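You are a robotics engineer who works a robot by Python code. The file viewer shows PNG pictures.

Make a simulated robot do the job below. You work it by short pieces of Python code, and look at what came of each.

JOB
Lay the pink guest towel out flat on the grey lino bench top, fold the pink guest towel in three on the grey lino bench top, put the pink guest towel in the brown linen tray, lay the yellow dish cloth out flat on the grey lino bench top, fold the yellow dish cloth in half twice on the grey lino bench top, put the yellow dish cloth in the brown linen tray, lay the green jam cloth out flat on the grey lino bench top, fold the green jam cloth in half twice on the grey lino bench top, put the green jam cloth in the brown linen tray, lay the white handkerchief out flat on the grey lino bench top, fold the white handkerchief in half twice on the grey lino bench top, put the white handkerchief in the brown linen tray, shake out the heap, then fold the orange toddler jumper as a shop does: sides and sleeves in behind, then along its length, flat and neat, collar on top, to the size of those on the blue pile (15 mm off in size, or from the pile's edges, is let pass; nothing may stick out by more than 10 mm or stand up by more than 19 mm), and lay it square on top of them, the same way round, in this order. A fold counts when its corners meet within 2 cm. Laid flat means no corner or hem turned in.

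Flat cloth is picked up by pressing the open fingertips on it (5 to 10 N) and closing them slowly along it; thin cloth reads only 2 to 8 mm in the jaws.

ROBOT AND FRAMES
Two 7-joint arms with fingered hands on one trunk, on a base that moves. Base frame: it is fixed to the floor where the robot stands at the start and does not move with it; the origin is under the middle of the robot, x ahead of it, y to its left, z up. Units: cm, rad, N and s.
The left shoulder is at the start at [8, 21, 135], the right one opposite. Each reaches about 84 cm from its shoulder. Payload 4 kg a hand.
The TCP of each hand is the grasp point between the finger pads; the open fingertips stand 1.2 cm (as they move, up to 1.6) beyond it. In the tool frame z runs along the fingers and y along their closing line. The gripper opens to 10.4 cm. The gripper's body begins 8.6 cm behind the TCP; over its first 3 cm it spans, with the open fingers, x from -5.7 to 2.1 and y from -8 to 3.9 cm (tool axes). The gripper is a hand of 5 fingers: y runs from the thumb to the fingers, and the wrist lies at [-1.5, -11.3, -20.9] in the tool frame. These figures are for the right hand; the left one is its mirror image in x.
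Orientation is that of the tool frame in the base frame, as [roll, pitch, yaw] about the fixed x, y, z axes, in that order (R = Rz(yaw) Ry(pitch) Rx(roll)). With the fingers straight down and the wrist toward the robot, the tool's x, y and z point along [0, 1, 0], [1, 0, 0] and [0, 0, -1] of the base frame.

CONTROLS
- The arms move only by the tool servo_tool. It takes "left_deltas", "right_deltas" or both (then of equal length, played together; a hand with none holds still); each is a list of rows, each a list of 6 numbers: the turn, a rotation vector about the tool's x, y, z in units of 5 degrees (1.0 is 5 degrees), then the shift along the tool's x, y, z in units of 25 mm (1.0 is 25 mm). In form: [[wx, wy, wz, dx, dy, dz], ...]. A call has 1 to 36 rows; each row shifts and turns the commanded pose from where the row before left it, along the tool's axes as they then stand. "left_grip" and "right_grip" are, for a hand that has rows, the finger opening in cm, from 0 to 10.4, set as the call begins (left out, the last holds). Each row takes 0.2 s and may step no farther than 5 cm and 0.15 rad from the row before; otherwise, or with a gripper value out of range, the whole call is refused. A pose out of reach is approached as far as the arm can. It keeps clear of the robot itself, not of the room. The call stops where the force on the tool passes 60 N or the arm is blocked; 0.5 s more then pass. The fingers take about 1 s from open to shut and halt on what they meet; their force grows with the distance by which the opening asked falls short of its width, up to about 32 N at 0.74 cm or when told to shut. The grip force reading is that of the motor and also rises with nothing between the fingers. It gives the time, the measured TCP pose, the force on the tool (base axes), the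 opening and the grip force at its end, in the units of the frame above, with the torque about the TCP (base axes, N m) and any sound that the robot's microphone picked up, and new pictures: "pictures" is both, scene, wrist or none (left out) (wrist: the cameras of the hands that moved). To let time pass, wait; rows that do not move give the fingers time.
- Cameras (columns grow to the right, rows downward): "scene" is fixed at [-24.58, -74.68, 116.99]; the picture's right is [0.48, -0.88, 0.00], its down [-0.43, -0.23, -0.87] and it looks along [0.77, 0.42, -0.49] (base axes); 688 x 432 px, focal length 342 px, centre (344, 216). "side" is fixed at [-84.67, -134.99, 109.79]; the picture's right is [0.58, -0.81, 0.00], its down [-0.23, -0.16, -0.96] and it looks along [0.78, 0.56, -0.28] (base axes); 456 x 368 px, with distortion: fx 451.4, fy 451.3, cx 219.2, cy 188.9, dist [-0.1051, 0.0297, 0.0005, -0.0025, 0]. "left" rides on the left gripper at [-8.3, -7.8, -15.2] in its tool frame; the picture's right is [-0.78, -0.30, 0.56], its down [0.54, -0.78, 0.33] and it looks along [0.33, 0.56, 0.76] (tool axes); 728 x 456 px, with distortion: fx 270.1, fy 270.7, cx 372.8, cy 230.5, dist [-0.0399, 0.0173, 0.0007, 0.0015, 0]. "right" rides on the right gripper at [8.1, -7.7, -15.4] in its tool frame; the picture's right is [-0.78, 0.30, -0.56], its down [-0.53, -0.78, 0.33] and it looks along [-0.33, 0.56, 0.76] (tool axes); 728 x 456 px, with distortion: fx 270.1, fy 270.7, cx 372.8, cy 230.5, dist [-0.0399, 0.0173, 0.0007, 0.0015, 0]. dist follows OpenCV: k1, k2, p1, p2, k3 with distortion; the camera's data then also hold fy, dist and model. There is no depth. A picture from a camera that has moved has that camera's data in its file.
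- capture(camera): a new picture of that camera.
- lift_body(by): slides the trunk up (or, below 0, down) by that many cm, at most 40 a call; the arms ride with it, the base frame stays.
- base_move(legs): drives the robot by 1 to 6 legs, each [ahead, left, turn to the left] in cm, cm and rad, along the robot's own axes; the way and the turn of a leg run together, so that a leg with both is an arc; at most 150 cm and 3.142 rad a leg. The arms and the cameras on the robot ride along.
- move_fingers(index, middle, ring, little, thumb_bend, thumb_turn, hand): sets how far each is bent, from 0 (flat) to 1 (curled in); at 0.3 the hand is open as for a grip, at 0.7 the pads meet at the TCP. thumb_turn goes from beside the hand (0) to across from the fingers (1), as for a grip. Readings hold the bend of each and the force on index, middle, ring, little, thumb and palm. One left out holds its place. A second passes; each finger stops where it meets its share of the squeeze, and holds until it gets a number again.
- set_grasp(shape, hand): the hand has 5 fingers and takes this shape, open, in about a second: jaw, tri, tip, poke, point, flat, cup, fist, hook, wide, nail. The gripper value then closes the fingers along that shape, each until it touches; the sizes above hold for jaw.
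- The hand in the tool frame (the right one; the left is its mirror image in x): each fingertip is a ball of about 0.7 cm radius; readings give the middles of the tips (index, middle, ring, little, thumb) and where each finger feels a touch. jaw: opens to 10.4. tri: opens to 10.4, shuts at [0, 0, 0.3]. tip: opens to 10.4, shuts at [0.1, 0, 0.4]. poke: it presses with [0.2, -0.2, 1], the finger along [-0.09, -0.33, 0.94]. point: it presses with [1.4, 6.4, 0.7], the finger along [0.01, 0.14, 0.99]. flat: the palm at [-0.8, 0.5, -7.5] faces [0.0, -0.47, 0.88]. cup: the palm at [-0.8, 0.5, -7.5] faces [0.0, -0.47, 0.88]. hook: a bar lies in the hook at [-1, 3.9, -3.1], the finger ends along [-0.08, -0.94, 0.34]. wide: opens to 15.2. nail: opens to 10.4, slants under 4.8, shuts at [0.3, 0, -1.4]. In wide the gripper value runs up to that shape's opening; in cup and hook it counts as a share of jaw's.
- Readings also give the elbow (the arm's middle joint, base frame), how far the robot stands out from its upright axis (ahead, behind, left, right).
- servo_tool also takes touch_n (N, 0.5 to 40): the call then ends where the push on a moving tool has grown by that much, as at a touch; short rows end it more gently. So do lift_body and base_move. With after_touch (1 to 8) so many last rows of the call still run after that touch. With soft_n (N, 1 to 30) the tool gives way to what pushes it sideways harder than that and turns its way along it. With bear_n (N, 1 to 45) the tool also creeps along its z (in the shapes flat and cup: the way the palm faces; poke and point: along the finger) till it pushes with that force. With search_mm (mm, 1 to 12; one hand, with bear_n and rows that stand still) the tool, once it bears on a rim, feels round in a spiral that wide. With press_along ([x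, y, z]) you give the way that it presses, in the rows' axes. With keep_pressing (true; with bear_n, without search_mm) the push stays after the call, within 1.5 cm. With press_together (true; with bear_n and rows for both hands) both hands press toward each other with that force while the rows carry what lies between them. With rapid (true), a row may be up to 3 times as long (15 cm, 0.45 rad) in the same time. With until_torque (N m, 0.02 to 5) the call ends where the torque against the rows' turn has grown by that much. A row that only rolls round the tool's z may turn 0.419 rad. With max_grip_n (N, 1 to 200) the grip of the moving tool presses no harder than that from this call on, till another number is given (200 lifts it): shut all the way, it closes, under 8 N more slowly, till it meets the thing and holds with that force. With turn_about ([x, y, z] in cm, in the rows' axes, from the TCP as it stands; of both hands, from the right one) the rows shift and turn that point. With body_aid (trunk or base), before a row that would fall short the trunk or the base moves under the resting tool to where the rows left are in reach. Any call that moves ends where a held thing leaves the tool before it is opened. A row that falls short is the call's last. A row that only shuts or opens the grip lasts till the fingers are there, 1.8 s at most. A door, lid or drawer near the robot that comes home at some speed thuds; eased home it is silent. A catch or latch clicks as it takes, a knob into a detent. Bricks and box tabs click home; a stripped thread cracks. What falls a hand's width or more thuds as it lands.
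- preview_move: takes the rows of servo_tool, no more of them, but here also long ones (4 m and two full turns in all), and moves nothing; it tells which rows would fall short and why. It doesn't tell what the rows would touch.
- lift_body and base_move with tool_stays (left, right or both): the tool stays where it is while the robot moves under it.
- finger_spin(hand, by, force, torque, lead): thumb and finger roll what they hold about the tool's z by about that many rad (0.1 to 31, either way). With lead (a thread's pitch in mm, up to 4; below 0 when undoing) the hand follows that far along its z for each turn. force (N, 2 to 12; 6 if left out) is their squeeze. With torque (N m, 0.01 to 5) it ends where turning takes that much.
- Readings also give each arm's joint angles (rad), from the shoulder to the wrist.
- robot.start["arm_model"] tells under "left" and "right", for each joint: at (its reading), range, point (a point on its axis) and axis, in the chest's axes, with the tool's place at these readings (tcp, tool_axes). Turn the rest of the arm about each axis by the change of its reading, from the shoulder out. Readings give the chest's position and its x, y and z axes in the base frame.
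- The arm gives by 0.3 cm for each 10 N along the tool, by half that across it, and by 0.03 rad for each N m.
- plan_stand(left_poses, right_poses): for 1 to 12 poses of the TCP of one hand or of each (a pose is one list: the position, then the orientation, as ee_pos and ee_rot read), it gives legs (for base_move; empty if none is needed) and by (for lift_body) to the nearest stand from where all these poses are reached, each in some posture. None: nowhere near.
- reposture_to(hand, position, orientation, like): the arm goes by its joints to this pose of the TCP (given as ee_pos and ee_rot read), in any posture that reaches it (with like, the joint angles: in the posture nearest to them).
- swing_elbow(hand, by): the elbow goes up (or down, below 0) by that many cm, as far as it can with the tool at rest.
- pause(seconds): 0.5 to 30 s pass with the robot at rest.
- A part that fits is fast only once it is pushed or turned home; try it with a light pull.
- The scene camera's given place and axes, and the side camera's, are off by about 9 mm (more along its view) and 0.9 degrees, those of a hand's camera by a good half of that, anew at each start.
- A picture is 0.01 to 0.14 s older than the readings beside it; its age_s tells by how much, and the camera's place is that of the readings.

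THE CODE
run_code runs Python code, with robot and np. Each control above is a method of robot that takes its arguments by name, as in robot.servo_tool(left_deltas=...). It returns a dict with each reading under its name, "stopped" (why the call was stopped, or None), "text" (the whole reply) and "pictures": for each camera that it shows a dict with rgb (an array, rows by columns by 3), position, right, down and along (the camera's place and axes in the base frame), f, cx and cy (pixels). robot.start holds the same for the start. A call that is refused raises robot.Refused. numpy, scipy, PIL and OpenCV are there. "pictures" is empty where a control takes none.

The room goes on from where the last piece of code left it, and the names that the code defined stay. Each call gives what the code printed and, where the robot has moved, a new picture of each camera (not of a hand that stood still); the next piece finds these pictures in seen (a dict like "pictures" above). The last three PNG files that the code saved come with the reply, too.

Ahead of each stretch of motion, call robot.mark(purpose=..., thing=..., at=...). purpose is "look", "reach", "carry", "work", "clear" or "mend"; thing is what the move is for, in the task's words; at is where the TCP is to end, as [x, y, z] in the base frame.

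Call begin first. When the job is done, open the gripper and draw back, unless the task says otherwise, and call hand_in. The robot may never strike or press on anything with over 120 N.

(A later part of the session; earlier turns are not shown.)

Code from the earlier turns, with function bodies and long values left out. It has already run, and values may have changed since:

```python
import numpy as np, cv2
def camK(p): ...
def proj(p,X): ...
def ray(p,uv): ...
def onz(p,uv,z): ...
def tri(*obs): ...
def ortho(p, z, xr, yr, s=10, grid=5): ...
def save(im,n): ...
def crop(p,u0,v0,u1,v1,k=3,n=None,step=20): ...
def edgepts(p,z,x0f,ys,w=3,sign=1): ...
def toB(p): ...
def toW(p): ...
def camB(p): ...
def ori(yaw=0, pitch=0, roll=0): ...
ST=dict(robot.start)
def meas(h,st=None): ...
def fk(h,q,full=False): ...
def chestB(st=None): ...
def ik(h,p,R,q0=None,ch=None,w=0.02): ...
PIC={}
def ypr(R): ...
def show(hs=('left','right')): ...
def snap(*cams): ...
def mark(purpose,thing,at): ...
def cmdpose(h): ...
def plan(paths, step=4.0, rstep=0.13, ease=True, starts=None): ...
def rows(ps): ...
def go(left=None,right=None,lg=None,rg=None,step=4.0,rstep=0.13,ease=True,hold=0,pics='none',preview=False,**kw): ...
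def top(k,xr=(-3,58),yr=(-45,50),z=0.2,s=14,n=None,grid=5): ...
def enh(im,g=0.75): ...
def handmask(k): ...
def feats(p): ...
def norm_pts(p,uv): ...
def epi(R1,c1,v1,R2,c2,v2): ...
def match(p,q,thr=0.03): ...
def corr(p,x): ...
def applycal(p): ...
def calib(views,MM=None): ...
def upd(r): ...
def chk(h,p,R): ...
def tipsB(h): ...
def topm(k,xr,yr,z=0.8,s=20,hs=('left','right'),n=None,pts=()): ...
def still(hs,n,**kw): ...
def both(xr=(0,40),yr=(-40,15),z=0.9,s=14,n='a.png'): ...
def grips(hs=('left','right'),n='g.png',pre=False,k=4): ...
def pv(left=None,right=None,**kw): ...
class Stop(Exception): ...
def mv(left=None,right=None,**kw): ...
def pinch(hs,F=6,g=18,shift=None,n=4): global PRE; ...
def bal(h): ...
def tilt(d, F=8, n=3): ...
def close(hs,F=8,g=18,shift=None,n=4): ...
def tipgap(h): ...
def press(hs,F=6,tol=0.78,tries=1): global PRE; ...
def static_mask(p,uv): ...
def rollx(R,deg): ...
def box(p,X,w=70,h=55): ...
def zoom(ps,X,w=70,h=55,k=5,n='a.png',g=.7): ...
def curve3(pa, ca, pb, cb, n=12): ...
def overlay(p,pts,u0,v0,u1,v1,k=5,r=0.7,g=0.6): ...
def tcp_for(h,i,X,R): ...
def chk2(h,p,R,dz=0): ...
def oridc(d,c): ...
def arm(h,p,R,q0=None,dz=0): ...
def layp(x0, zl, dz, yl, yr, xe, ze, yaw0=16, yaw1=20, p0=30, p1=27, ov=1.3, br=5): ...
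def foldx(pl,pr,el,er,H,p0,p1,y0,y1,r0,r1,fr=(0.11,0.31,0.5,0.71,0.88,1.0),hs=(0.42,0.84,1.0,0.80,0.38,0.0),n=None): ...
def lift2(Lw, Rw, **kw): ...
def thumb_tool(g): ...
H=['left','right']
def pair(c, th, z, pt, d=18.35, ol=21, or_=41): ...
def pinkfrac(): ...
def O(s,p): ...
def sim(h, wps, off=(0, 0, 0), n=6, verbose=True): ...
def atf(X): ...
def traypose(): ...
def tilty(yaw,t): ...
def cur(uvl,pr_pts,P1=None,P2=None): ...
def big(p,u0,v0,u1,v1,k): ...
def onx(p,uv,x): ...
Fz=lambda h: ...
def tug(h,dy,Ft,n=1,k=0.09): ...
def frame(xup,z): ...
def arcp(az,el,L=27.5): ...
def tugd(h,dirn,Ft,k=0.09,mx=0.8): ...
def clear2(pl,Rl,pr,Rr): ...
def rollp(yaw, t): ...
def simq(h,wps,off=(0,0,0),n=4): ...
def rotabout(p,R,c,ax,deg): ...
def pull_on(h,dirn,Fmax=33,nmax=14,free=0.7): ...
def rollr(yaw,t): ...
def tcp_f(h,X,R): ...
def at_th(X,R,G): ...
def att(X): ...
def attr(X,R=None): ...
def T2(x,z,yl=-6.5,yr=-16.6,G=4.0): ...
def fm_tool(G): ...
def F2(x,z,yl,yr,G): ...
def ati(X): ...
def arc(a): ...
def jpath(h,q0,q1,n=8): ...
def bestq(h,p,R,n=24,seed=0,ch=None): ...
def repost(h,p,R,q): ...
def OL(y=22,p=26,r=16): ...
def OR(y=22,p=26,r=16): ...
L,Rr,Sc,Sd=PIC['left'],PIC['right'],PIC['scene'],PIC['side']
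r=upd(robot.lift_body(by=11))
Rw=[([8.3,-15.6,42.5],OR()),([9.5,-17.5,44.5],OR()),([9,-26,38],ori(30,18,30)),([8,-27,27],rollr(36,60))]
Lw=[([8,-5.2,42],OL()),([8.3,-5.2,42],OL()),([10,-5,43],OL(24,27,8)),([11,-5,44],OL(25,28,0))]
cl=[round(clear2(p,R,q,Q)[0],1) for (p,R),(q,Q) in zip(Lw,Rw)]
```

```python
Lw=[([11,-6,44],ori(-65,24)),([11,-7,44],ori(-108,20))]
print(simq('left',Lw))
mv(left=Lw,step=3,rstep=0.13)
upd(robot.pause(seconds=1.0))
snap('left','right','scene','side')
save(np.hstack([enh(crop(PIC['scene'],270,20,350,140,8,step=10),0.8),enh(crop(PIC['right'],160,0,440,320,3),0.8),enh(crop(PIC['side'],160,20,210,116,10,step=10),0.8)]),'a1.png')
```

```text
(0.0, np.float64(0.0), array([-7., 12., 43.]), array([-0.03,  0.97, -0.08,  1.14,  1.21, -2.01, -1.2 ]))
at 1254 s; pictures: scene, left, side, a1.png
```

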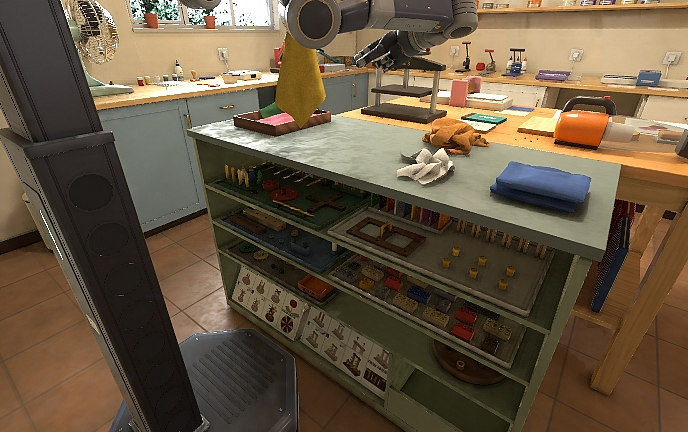

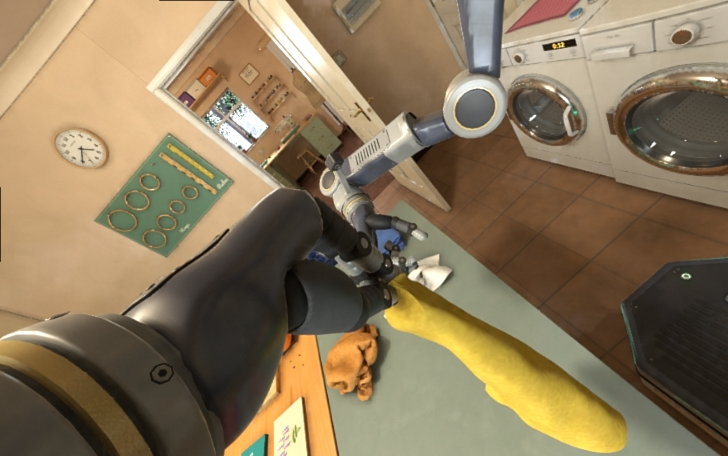

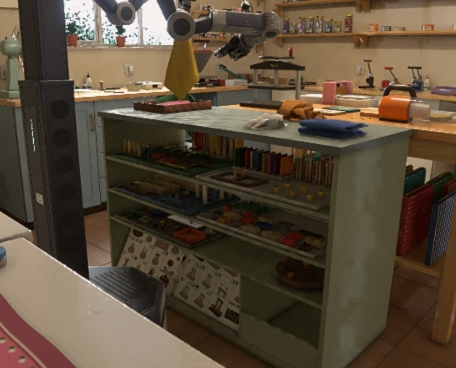

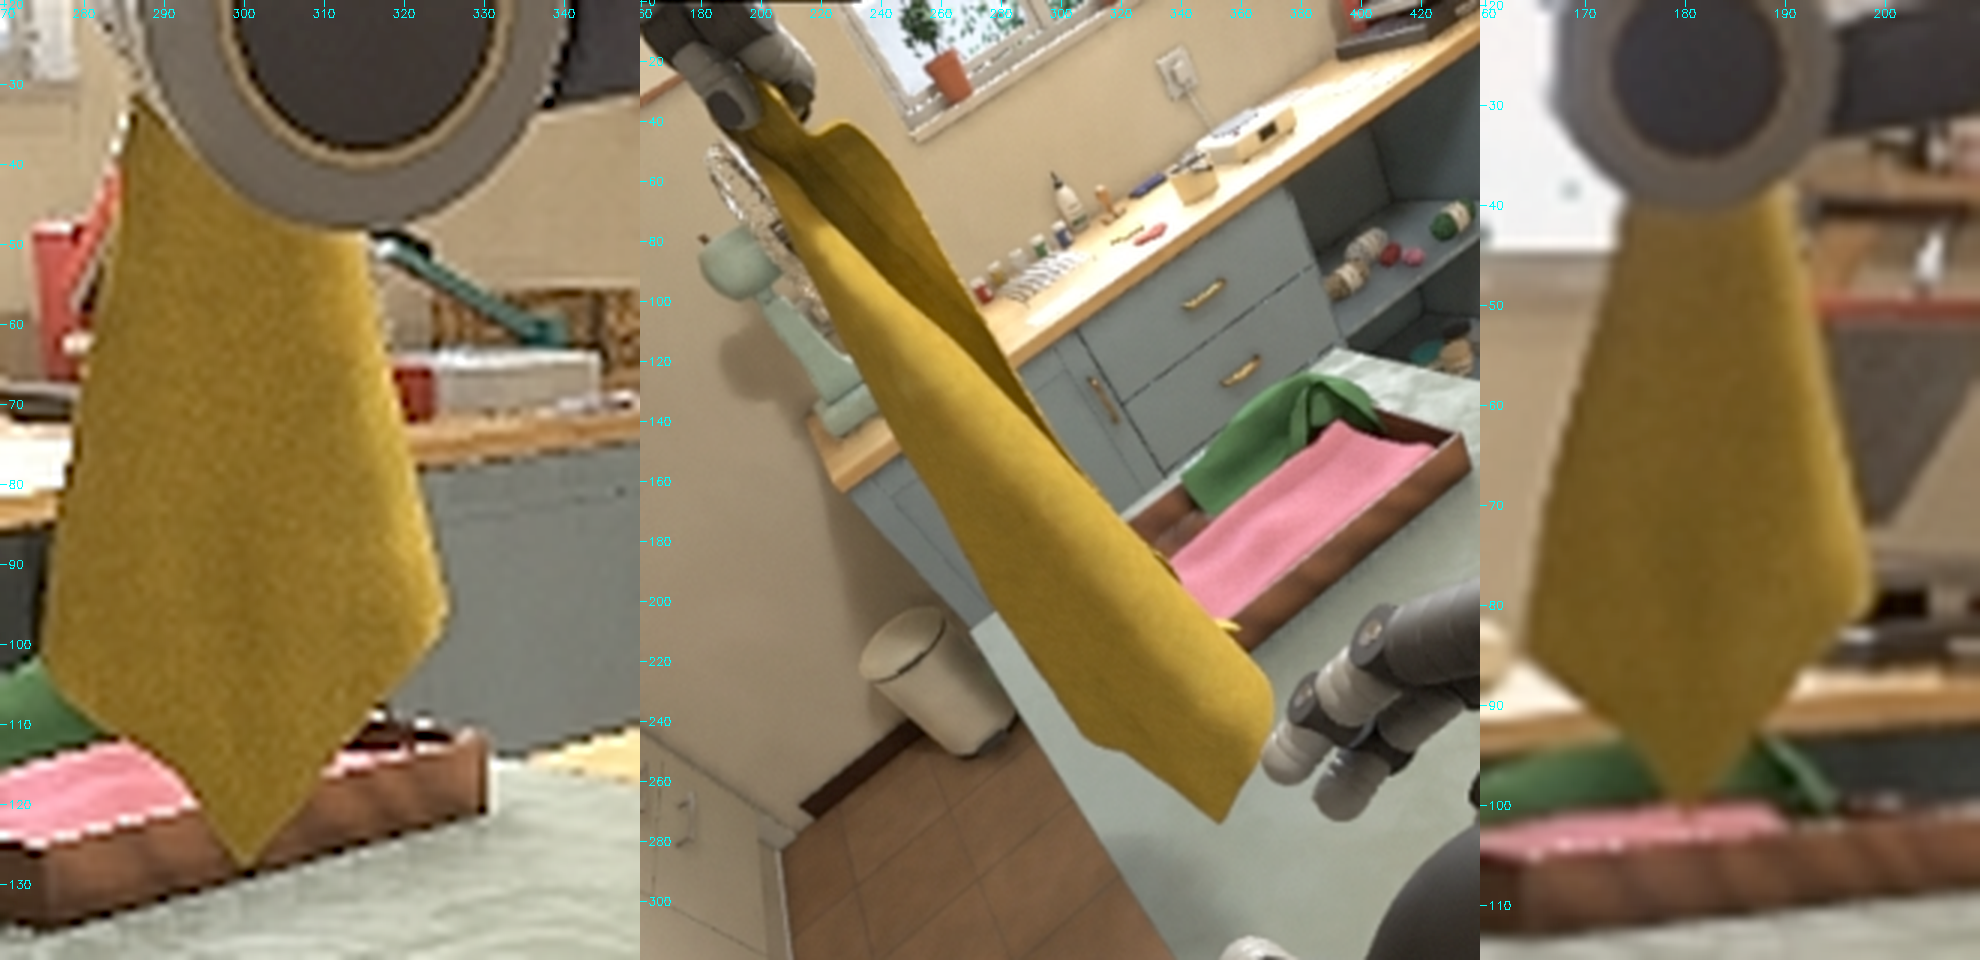

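```python
save(np.hstack([enh(crop(PIC['left'],440,320,640,456,5,step=10),0.8),enh(crop(PIC['right'],260,120,400,256,5,step=10),0.8)]),'a1.png')
L,Rr,Sc,Sd=PIC['left'],PIC['right'],PIC['scene'],PIC['side']
print('tip',tri((Rr,(353,273)),(Sc,(300,128))))
print('R shoulder',tri((Rr,(369,232)),(Sc,(325,96))),'L shoulder',tri((Rr,(308,245)),(Sc,(275,105))))
for uv in ((358,209),(335,185)):
    c,v=ray(Rr,uv); print(uv,[(round(t),(c+v*t).round(1).tolist(),np.round(proj(L,c+v*t)).tolist(),round(np.linalg.norm(c+v*t-meas('left')[0]),1)) for t in (30,33,36,39,42)])
print(Rr['position'],L['position'],Sc['position'])
```

```text
tip (array([ 7.3928263 , -5.93993841,  6.6708356 ]), [0.49, 0.49])
R shoulder (array([ 12.98000246, -10.84413751,  15.63148146]), [0.79, 0.79]) L shoulder (array([ 4.56548171,  0.59861755, 12.86849516]), [0.37, 0.37])
(358, 209) [(30, [12.1, -15.0, 24.1], [447.0, 324.0], np.float64(21.6)), (33, [12.6, -12.6, 22.3], [461.0, 344.0], np.float64(22.6)), (36, [13.1, -10.3, 20.5], [475.0, 366.0], np.float64(24.0)), (39, [13.6, -7.9, 18.7], [491.0, 388.0], np.float64(25.6)), (42, [14.1, -5.6, 16.9], [507.0, 412.0], np.float64(27.4))]
(335, 185) [(30, [11.8, -13.0, 27.0], [446.0, 324.0], np.float64(18.1)), (33, [12.3, -10.4, 25.5], [461.0, 347.0], np.float64(18.9)), (36, [12.8, -7.8, 24.1], [478.0, 372.0], np.float64(20.2)), (39, [13.3, -5.3, 22.6], [496.0, 399.0], np.float64(21.7)), (42, [13.7, -2.7, 21.1], [515.0, 429.0], np.float64(23.6))]
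[  7.04236964 -38.6011456   41.85868446] [ 7.27542851  7.15519902 56.48571067] [-64.8710843  -77.39808942  32.19592979]
at 1254 s; pictures: a1.png
```

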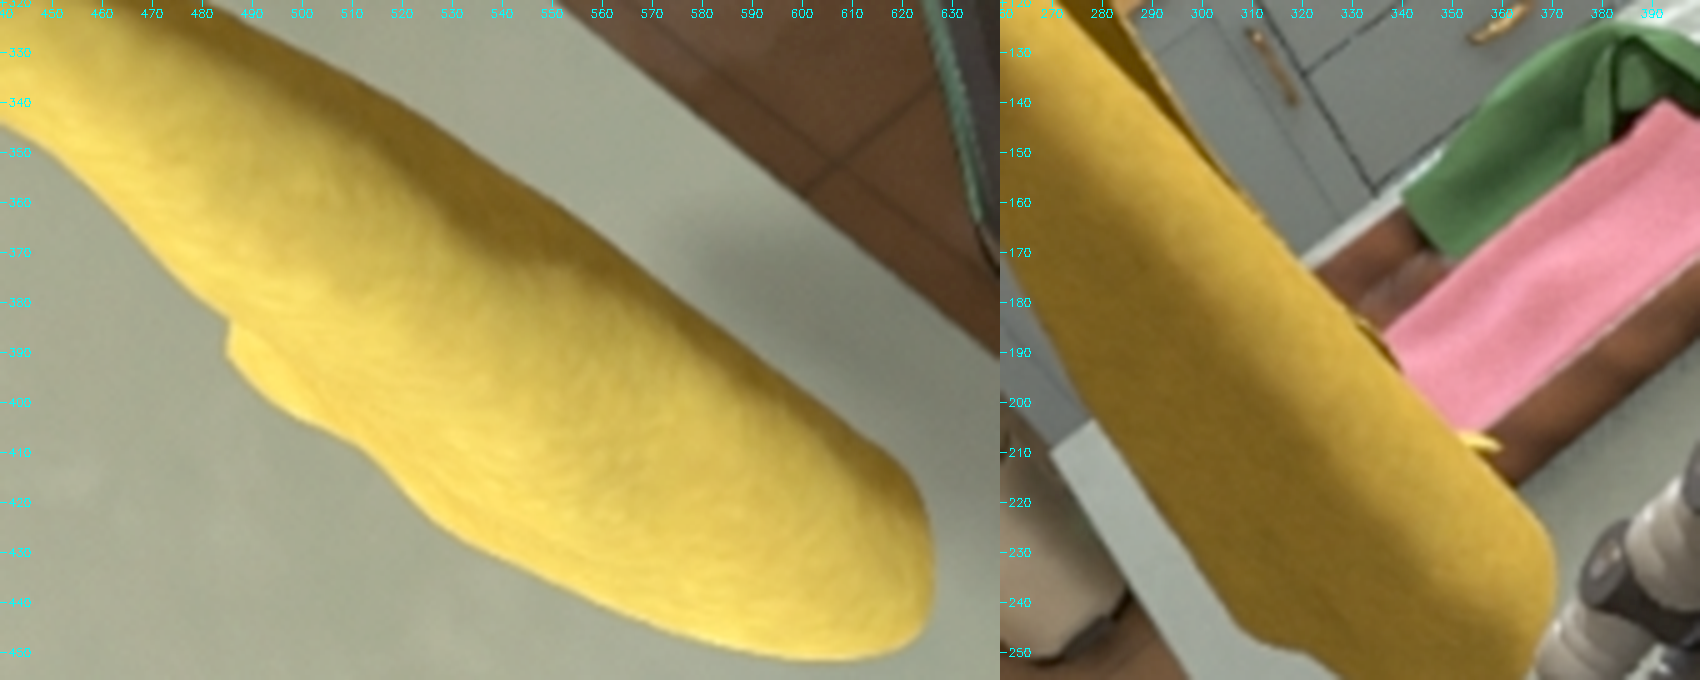

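```python
print(np.round(ST['right_joint angles'],2),np.round(ST['left_joint angles'],2))
for yaw,t in ((35,60),(40,50),(30,65),(45,45)):
    Rg=rollr(yaw,t); K=np.array([13.5,-8,19.5]); w=[(K-7*Rg[:,2],Rg),(K,Rg)]
    print(yaw,t,simq('right',w),pv(right=w))
for p,R in (([1.3,-20,28],ori(-90,5)),([1.3,-20,3.2],ori(-90,5)),([1.3,5,28],ori(-90,5)),([1.3,5,3.2],ori(-90,5))):
    print([ (bx,cz,[b[0] for b in bestq('left',np.array(p),R,4,ch=(np.array([bx,-8,cz]),chestB()[1]))[:1]],[b[0] for b in bestq('right',np.array(p)+[25.5,0,0],ori(80,5),4,ch=(np.array([bx,-8,cz]),chestB()[1]))[:1]]) for bx,cz in ((-29,60),(-33,55),(-29,50))])
```

```text
[ 0.26  0.6   0.39  0.96  0.88 -1.99 -0.59] [-0.04  0.96 -0.05  1.15  1.19 -2.02 -1.2 ]
35 60 (0.0, np.float64(0.13), array([-14., -26.,  37.]), array([-0.12,  0.65,  0.39,  0.61,  0.93, -1.44, -0.64])) True
40 50 (0.0, np.float64(0.13), array([-14., -26.,  37.]), array([-0.14,  0.65,  0.31,  0.71,  0.86, -1.44, -0.65])) True
30 65 (0.0, np.float64(0.13), array([-15., -26.,  36.]), array([-0.13,  0.61,  0.44,  0.63,  1.  , -1.42, -0.61])) True
45 45 (0.0, np.float64(0.12), array([-13., -26.,  37.]), array([-0.14,  0.68,  0.26,  0.71,  0.82, -1.46, -0.7 ])) True
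[(-29, 60, [np.float64(0.48)], [np.float64(0.64)]), (-33, 55, [np.float64(0.35)], [np.float64(0.78)]), (-29, 50, [np.float64(0.23)], [np.float64(0.56)])]
[(-29, 60, [np.float64(1.11)], [np.float64(0.0)]), (-33, 55, [np.float64(0.98)], []), (-29, 50, [np.float64(0.87)], [np.float64(0.72)])]
[(-29, 60, [np.float64(0.2)], [np.float64(0.78)]), (-33, 55, [np.float64(0.04)], [np.float64(0.62)]), (-29, 50, [np.float64(0.0)], [np.float64(0.64)])]
[(-29, 60, [np.float64(0.71)], []), (-33, 55, [np.float64(0.29)], []), (-29, 50, [np.float64(0.51)], [np.float64(0.36)])]
at 1254 s; pictures: scene, side
```

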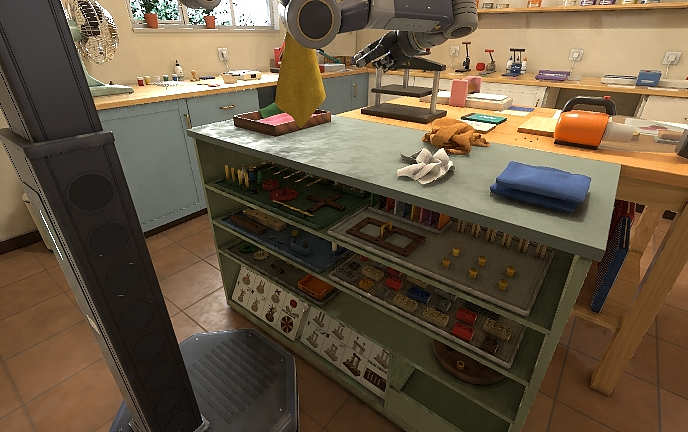

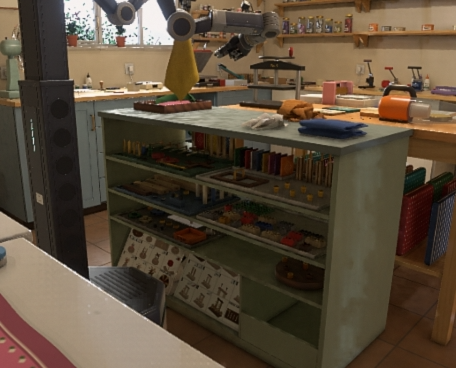

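```python
Lw=[([5,-7,43],ori(-110,24))]
Rg=rollr(45,55)
Rw=[([15,-17,22.5],Rg)]
print(simq('left',Lw),simq('right',Rw))
mark('mend','yellow dish cloth',Rw[0][0])
mv(left=Lw,right=Rw,step=2.0,rg=3.0)
upd(robot.pause(seconds=0.8))
snap('left','right','scene','side')
save(np.hstack([enh(crop(PIC['left'],420,260,660,456,4),0.8),enh(crop(PIC['right'],170,130,410,326,4),0.8)]),'a1.png')
```

```text
(0.0, np.float64(0.0), array([-11.,  14.,  39.]), array([ 0.03,  0.79, -0.15,  1.39,  1.36, -2.01, -1.1 ])) (0.0, np.float64(0.09), array([ -9., -31.,  41.]), array([ 0.11,  0.87,  0.29,  0.39,  0.81, -1.65, -0.8 ]))
at 1258 s; pictures: scene, right, left, side, a1.png
```

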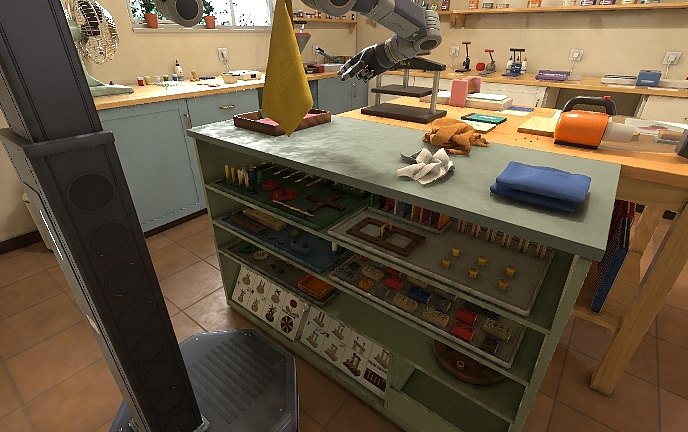

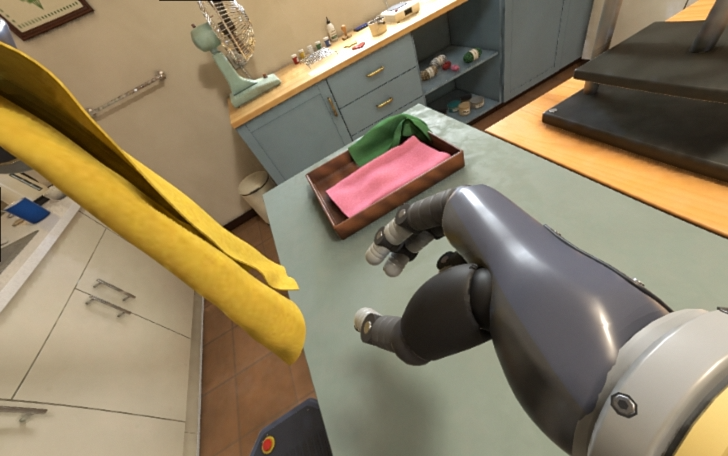

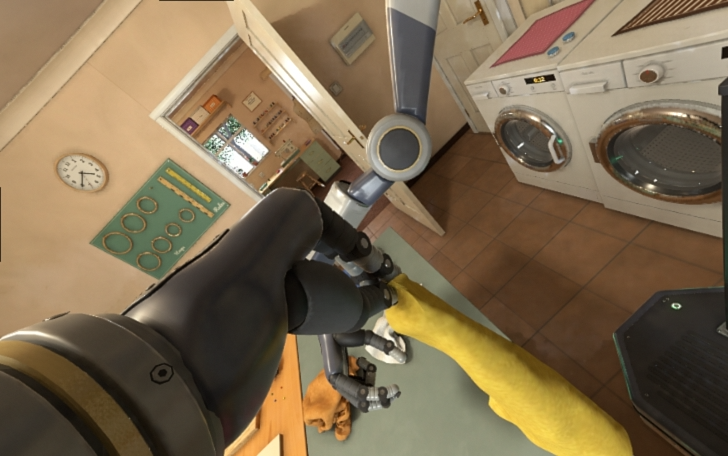

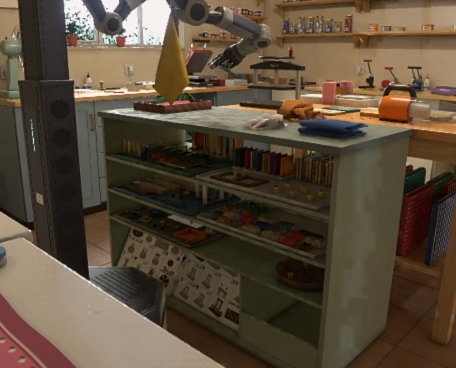

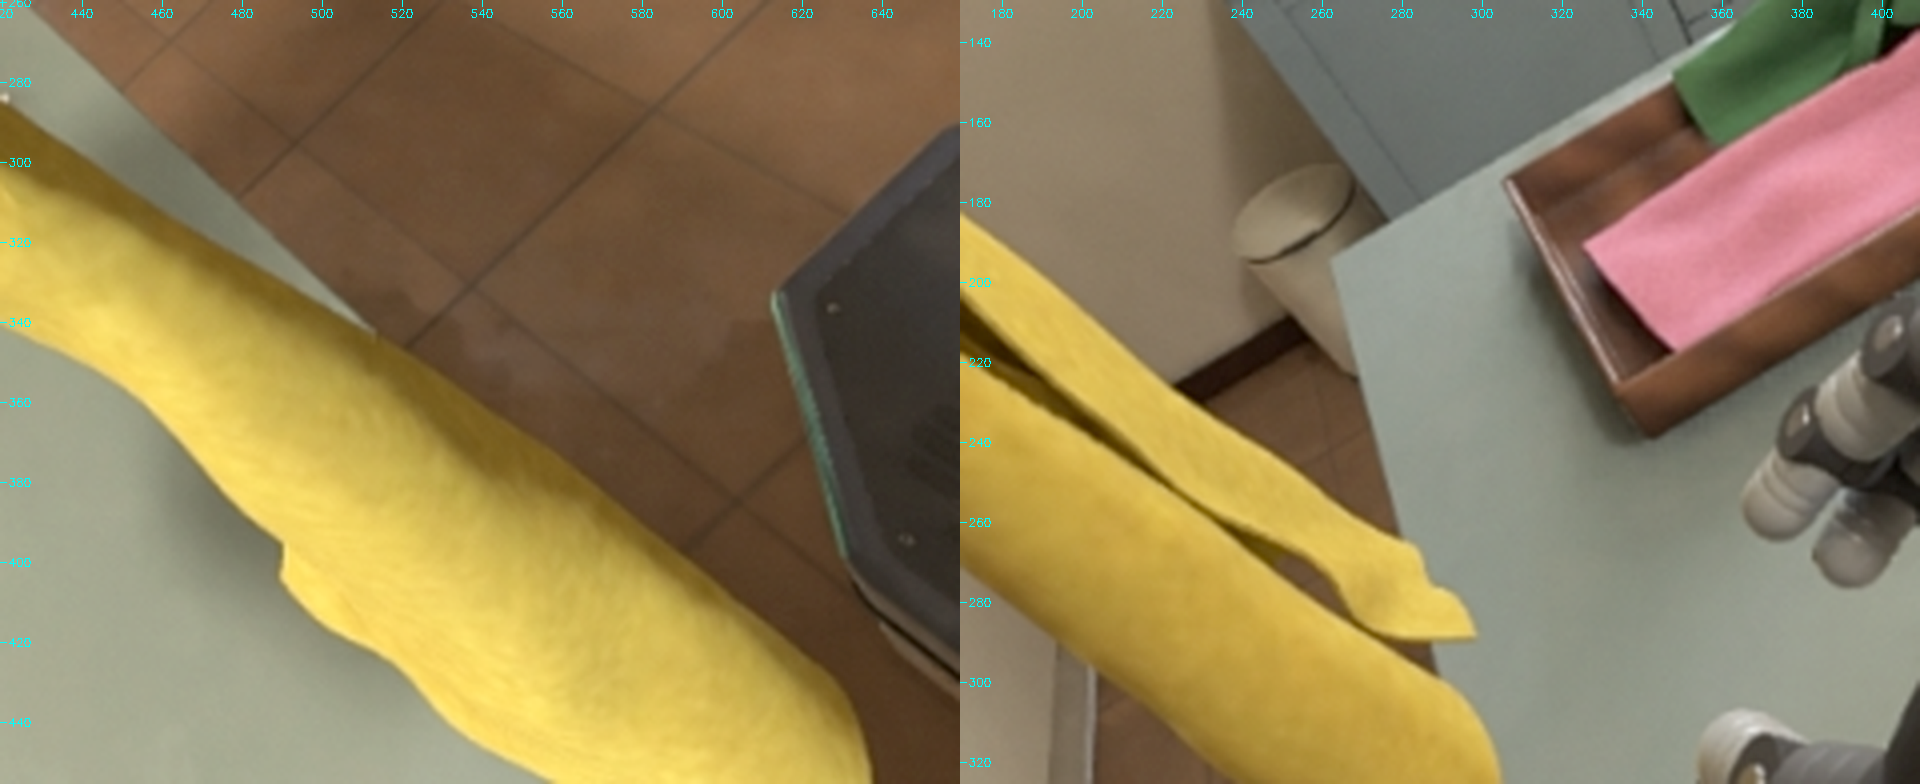

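```python
L,Rr,Sc,Sd=PIC['left'],PIC['right'],PIC['scene'],PIC['side']
K,res=tri((Rr,(298,289)),(L,(489,403))); print(K,res,np.linalg.norm(K-meas('left')[0]))
print('R shoulder',tri((Rr,(304,318)),(Sc,(313,103))),'tip',tri((Rr,(290,363)),(Sc,(289,136))))
print(curve3(Rr,[(298,289),(276,288),(262,272),(235,259),(200,228),(172,203)],L,[(489,403),(490,394),(478,380),(460,358),(440,345),(420,338)],n=8).round(1))
save(np.hstack([enh(crop(PIC['right'],200,220,340,380,6,step=10),0.8),enh(crop(PIC['scene'],250,40,330,136,10,step=10),0.8)]),'a1.png')
```

```text
[ 7.79049838 -8.44455997 17.50273185] [0.06, 0.06] 25.702212440605607
R shoulder (array([  7.12663332, -11.14186938,  14.79644315]), [1.08, 1.08]) tip (array([ 0.03232466, -8.83282728,  6.37595487]), [0.43, 0.43])
[[ 7.7 -8.5 17.5]
 [ 6.7 -9.4 20.3]
 [ 6.5 -8.2 21.9]
 [ 6.2 -8.7 24.4]
 [ 5.9 -8.3 26.1]
 [ 5.7 -7.7 27.7]
 [ 5.5 -7.1 29.2]
 [ 5.3 -6.6 30.6]]
at 1258 s; pictures: a1.png
```

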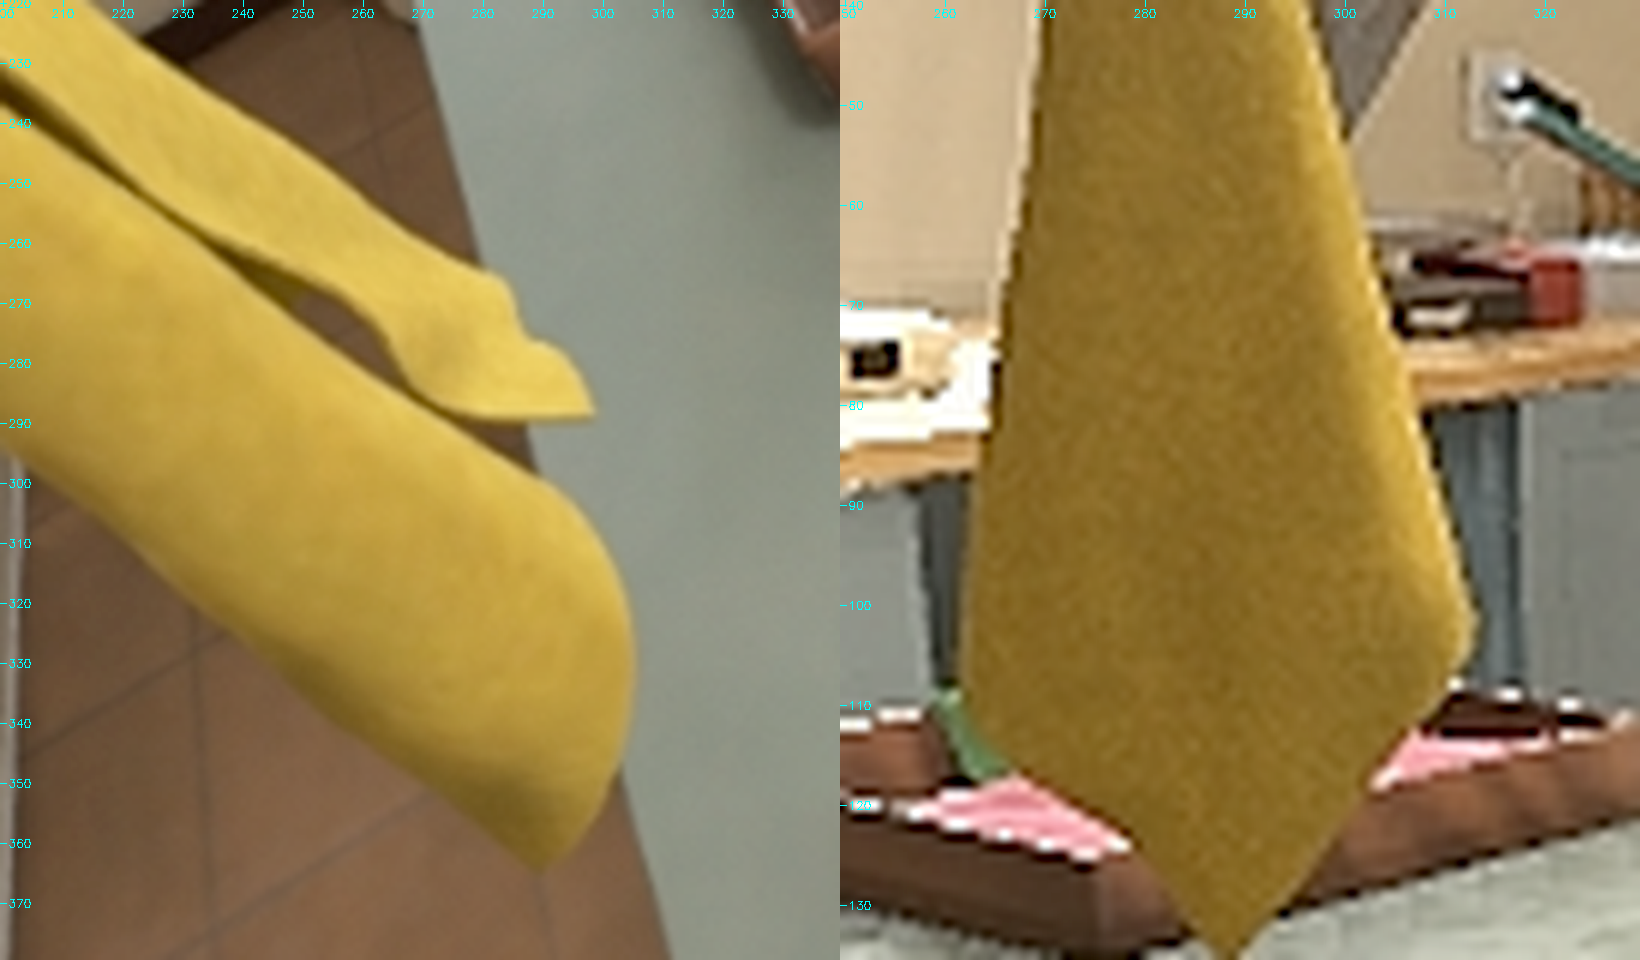

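```python
dL=np.array([-3.5,0,2.5]); pl,Rl=cmdpose('left')
Rg=rollr(58,60); G=2.6; zv=Rg[:,2]; yv=Rg[:,1]
Th=np.array([6.6,-8.6,17.9])+dL      # thumb centre at the end
pg=at_th(Th,Rg,G)
Lw=[(pl+dL,Rl)]; Rw=[(pg-4.2*zv,Rg)]
print(simq('left',Lw),simq('right',Rw+[(pg,Rg)]))
mv(left=Lw,right=Rw,step=1.6,rg=G+0.3)
upd(robot.pause(seconds=0.8))
snap('left','right','scene','side'); print(tipsB('right').round(1),ST['right_finger_gap'])
save(np.hstack([enh(crop(PIC['left'],420,300,580,456,6,step=10),0.8),enh(crop(PIC['right'],260,220,420,376,6,step=10),0.8)]),'a1.png')
```

```text
(0.0, np.float64(0.04), array([-11.,  16.,  39.]), array([ 0.14,  0.77, -0.29,  1.56,  1.51, -1.97, -0.94])) (0.0, np.float64(0.24), array([-15., -26.,  36.]), array([-0.18,  0.61,  0.29,  0.7 ,  0.91, -1.73, -0.71]))
[[  7.9  -6.7  23.4]
 [  8.8  -7.1  21.8]
 [ 12.3 -12.6  23.5]
 [ 13.2 -13.3  22.9]
 [  6.1 -10.7  22.6]] 3.03
at 1262 s; pictures: scene, right, left, side, a1.png
```

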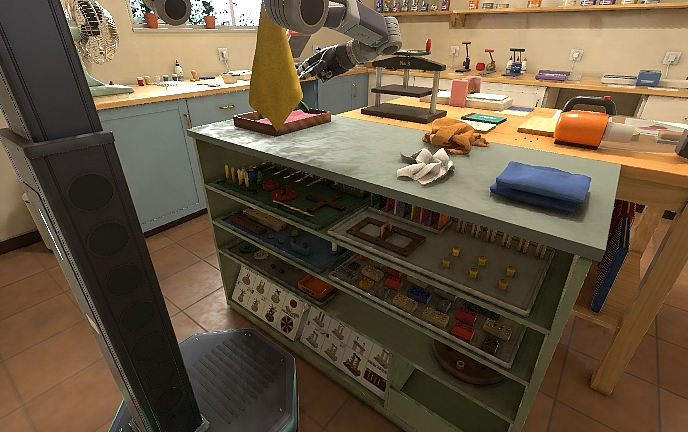

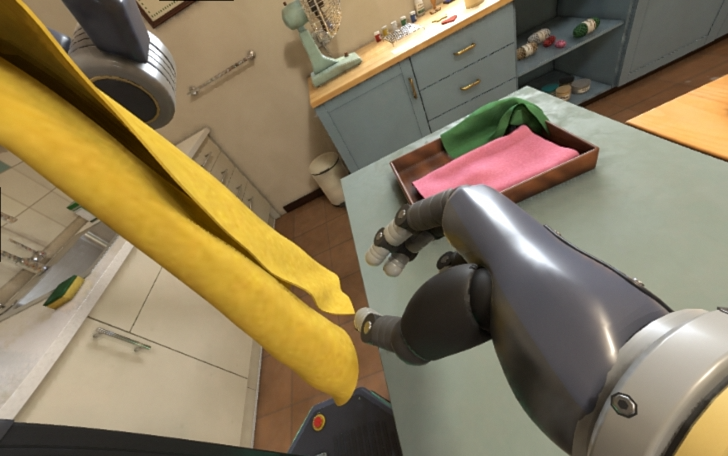

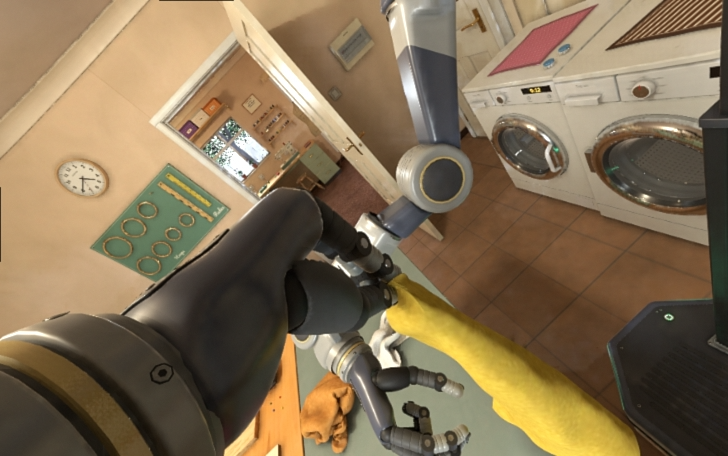

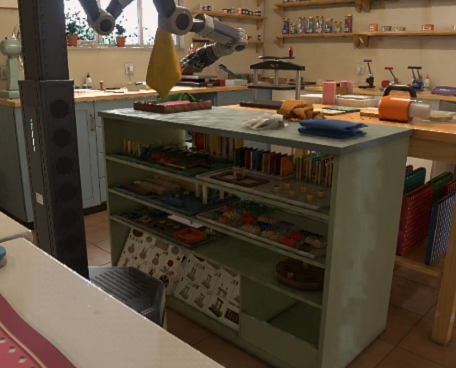

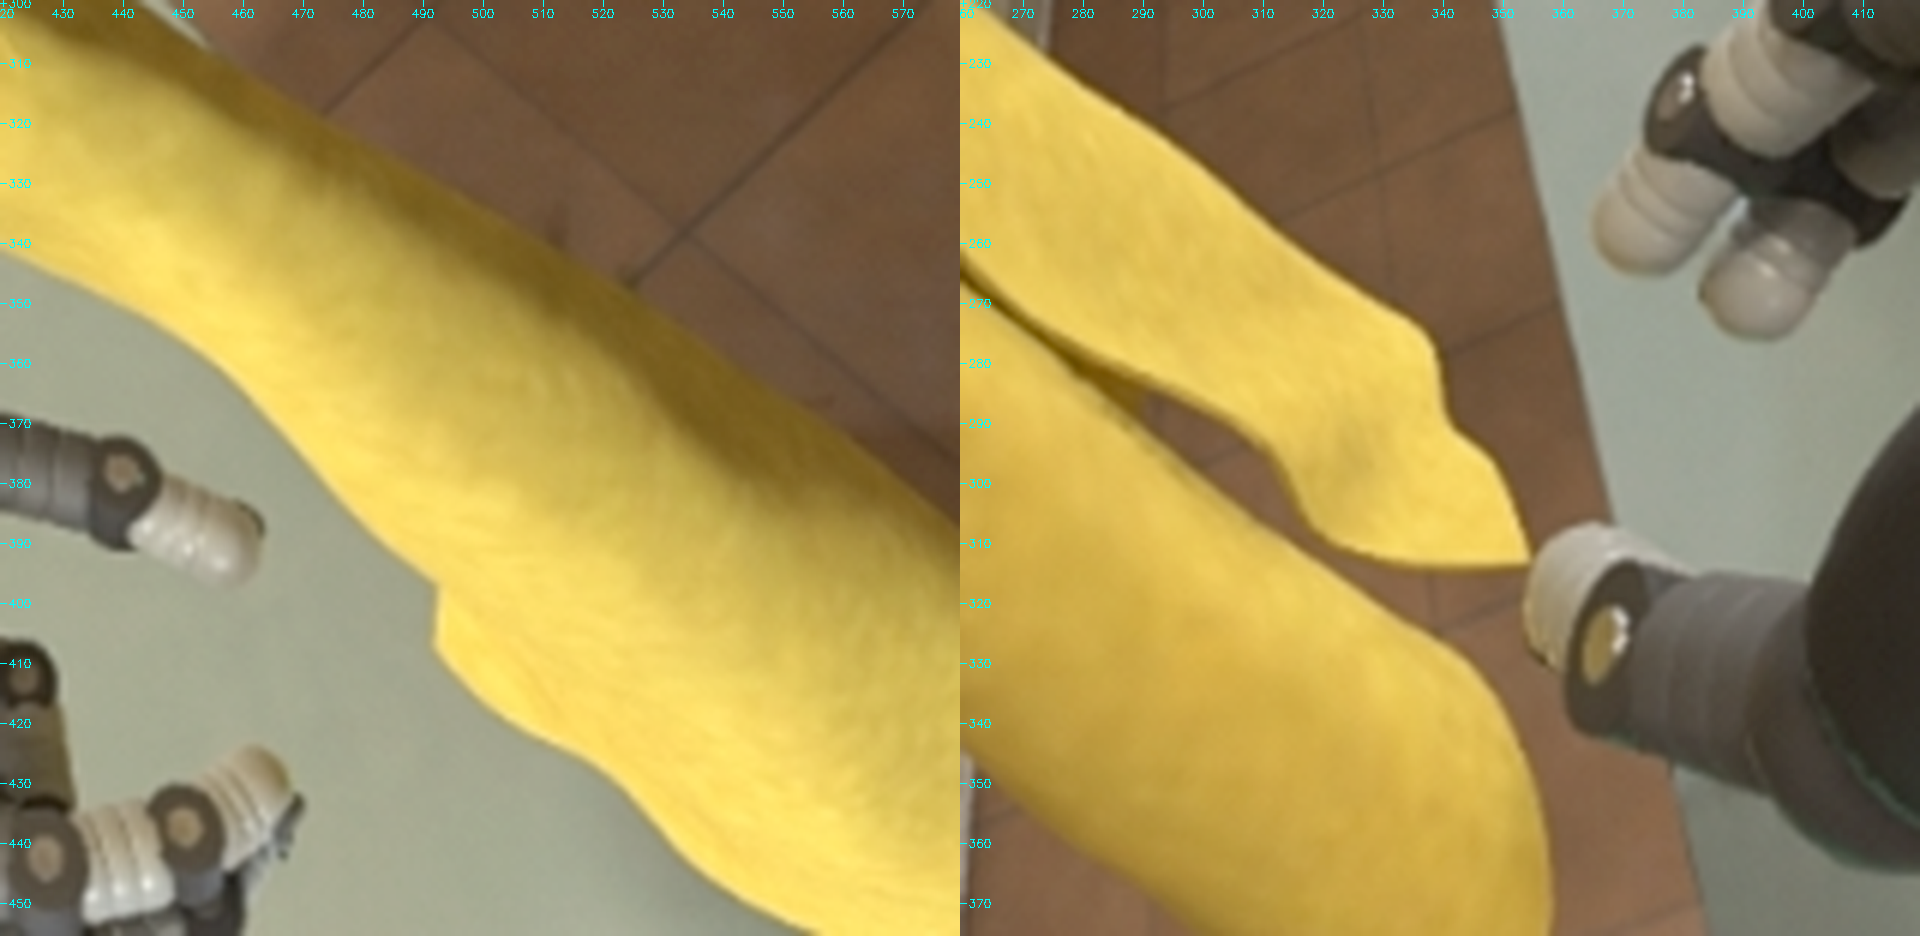

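```python
L,Rr=PIC['left'],PIC['right']
K,res=tri((Rr,(355,313)),(L,(492,407))); print(K.round(2),res)
def thp(X): return np.array(X)-Rg@np.array(ST['right_fingertips'][4])
Rw=[(thp(K+[1.3,-2.0,0.1]),Rg),(thp(K+[-0.6,-0.95,-0.3]),Rg),(thp(K+[-1.5,0.0,0.15]),Rg)]
print(simq('right',Rw))
mv(right=Rw,step=1.0)
snap('left','right','scene','side'); print(tipsB('right').round(1),ST['right_finger_gap'])
save(np.hstack([enh(crop(PIC['left'],420,300,580,456,6,step=10),0.8),enh(crop(PIC['right'],260,220,420,376,6,step=10),0.8)]),'a1.png')
```

```text
[ 4.25 -7.84 19.66] [0.11, 0.11]
(0.0, np.float64(0.26), array([-15., -26.,  36.]), array([-0.2 ,  0.61,  0.3 ,  0.68,  0.92, -1.71, -0.72]))
[[  4.5  -3.8  20.6]
 [  5.3  -4.2  19.1]
 [  8.9  -9.8  20.6]
 [  9.8 -10.4  19.9]
 [  2.7  -7.8  19.8]] 3.03
at 1264 s; pictures: scene, right, side, a1.png
```

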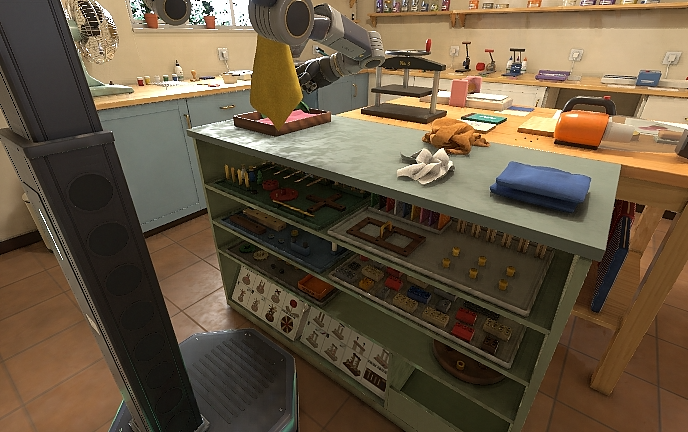

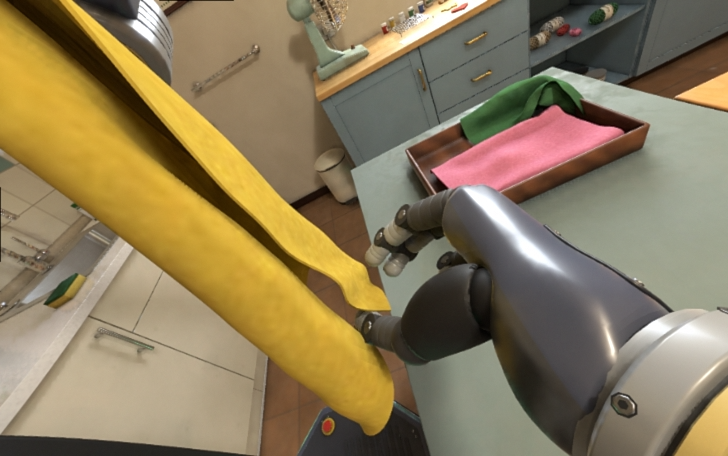

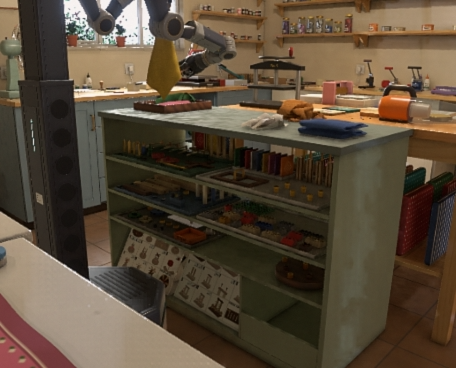

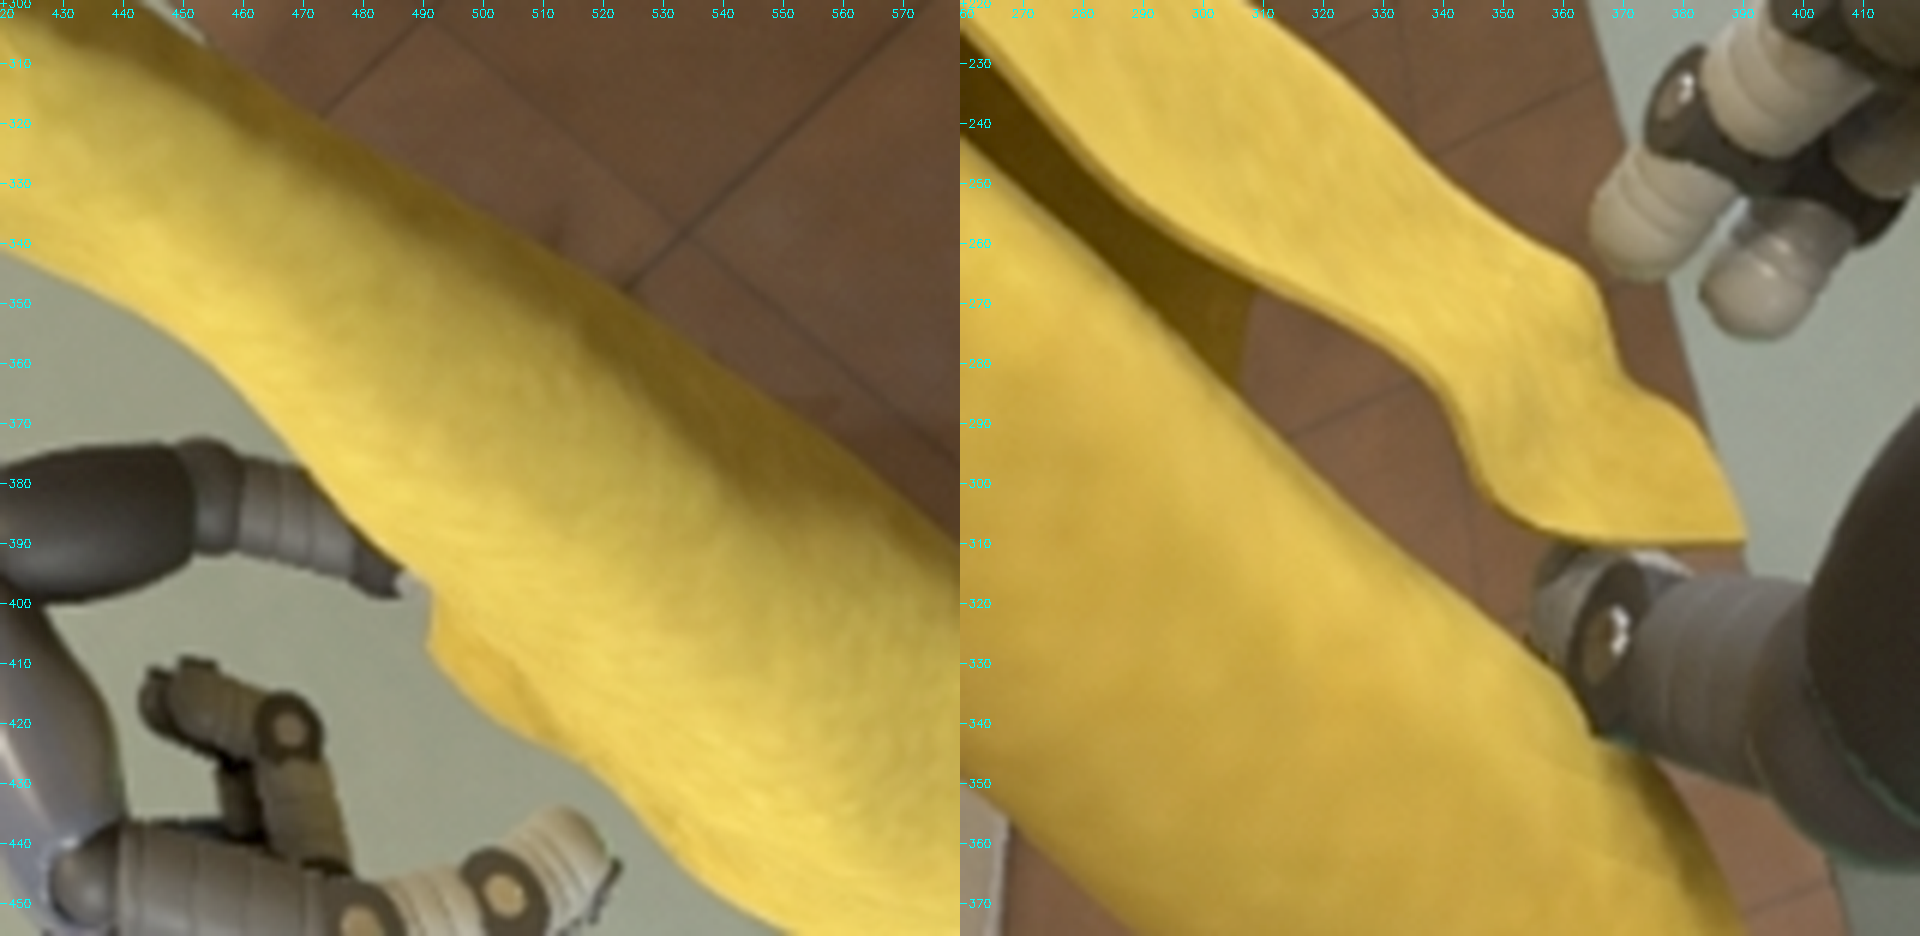

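```python
Gp=K+np.array([-1.1,1.1,0.8])
pt=Gp-Rg@np.array([0,0,0.3]); print(meas('right')[0].round(1),pt.round(1))
mv(right=[(pt,Rg)],rg=0,step=0.45,max_grip_n=10,hold=6)
print(tipgap('right'),ST['right_grip_force'] if 'right_grip_force' in ST else None)
snap('left','right'); show(H)
save(np.hstack([enh(crop(PIC['left'],420,300,580,456,6,step=10),0.8),enh(crop(PIC['right'],260,220,420,376,6,step=10),0.8)]),'a1.png')
```

```text
[ 4.1 -6.  20. ] [ 3.4 -6.9 20.6]
[0.74, 0.01] None
left p [ 1.42 -6.97 45.3 ] ypr [-110.3   23.9   -0.2] F [ 0.  -0.1 -0.2] gap 0.0 gf 9.8 ff [0.0, 0.1, 0.0, 0.0, 0.1, 0.0] elb [-11.  21.  40.]
right p [ 3.5  -6.77 20.6 ] ypr [57.9  0.2 59.8] F [ 0.8 -0.1  0.4] gap 0.0 gf 9.3 ff [0.0, 0.0, 0.0, 0.1, 0.0, 0.0] elb [-16. -26.  35.]
at 1268 s; pictures: scene, right, side, a1.png
```

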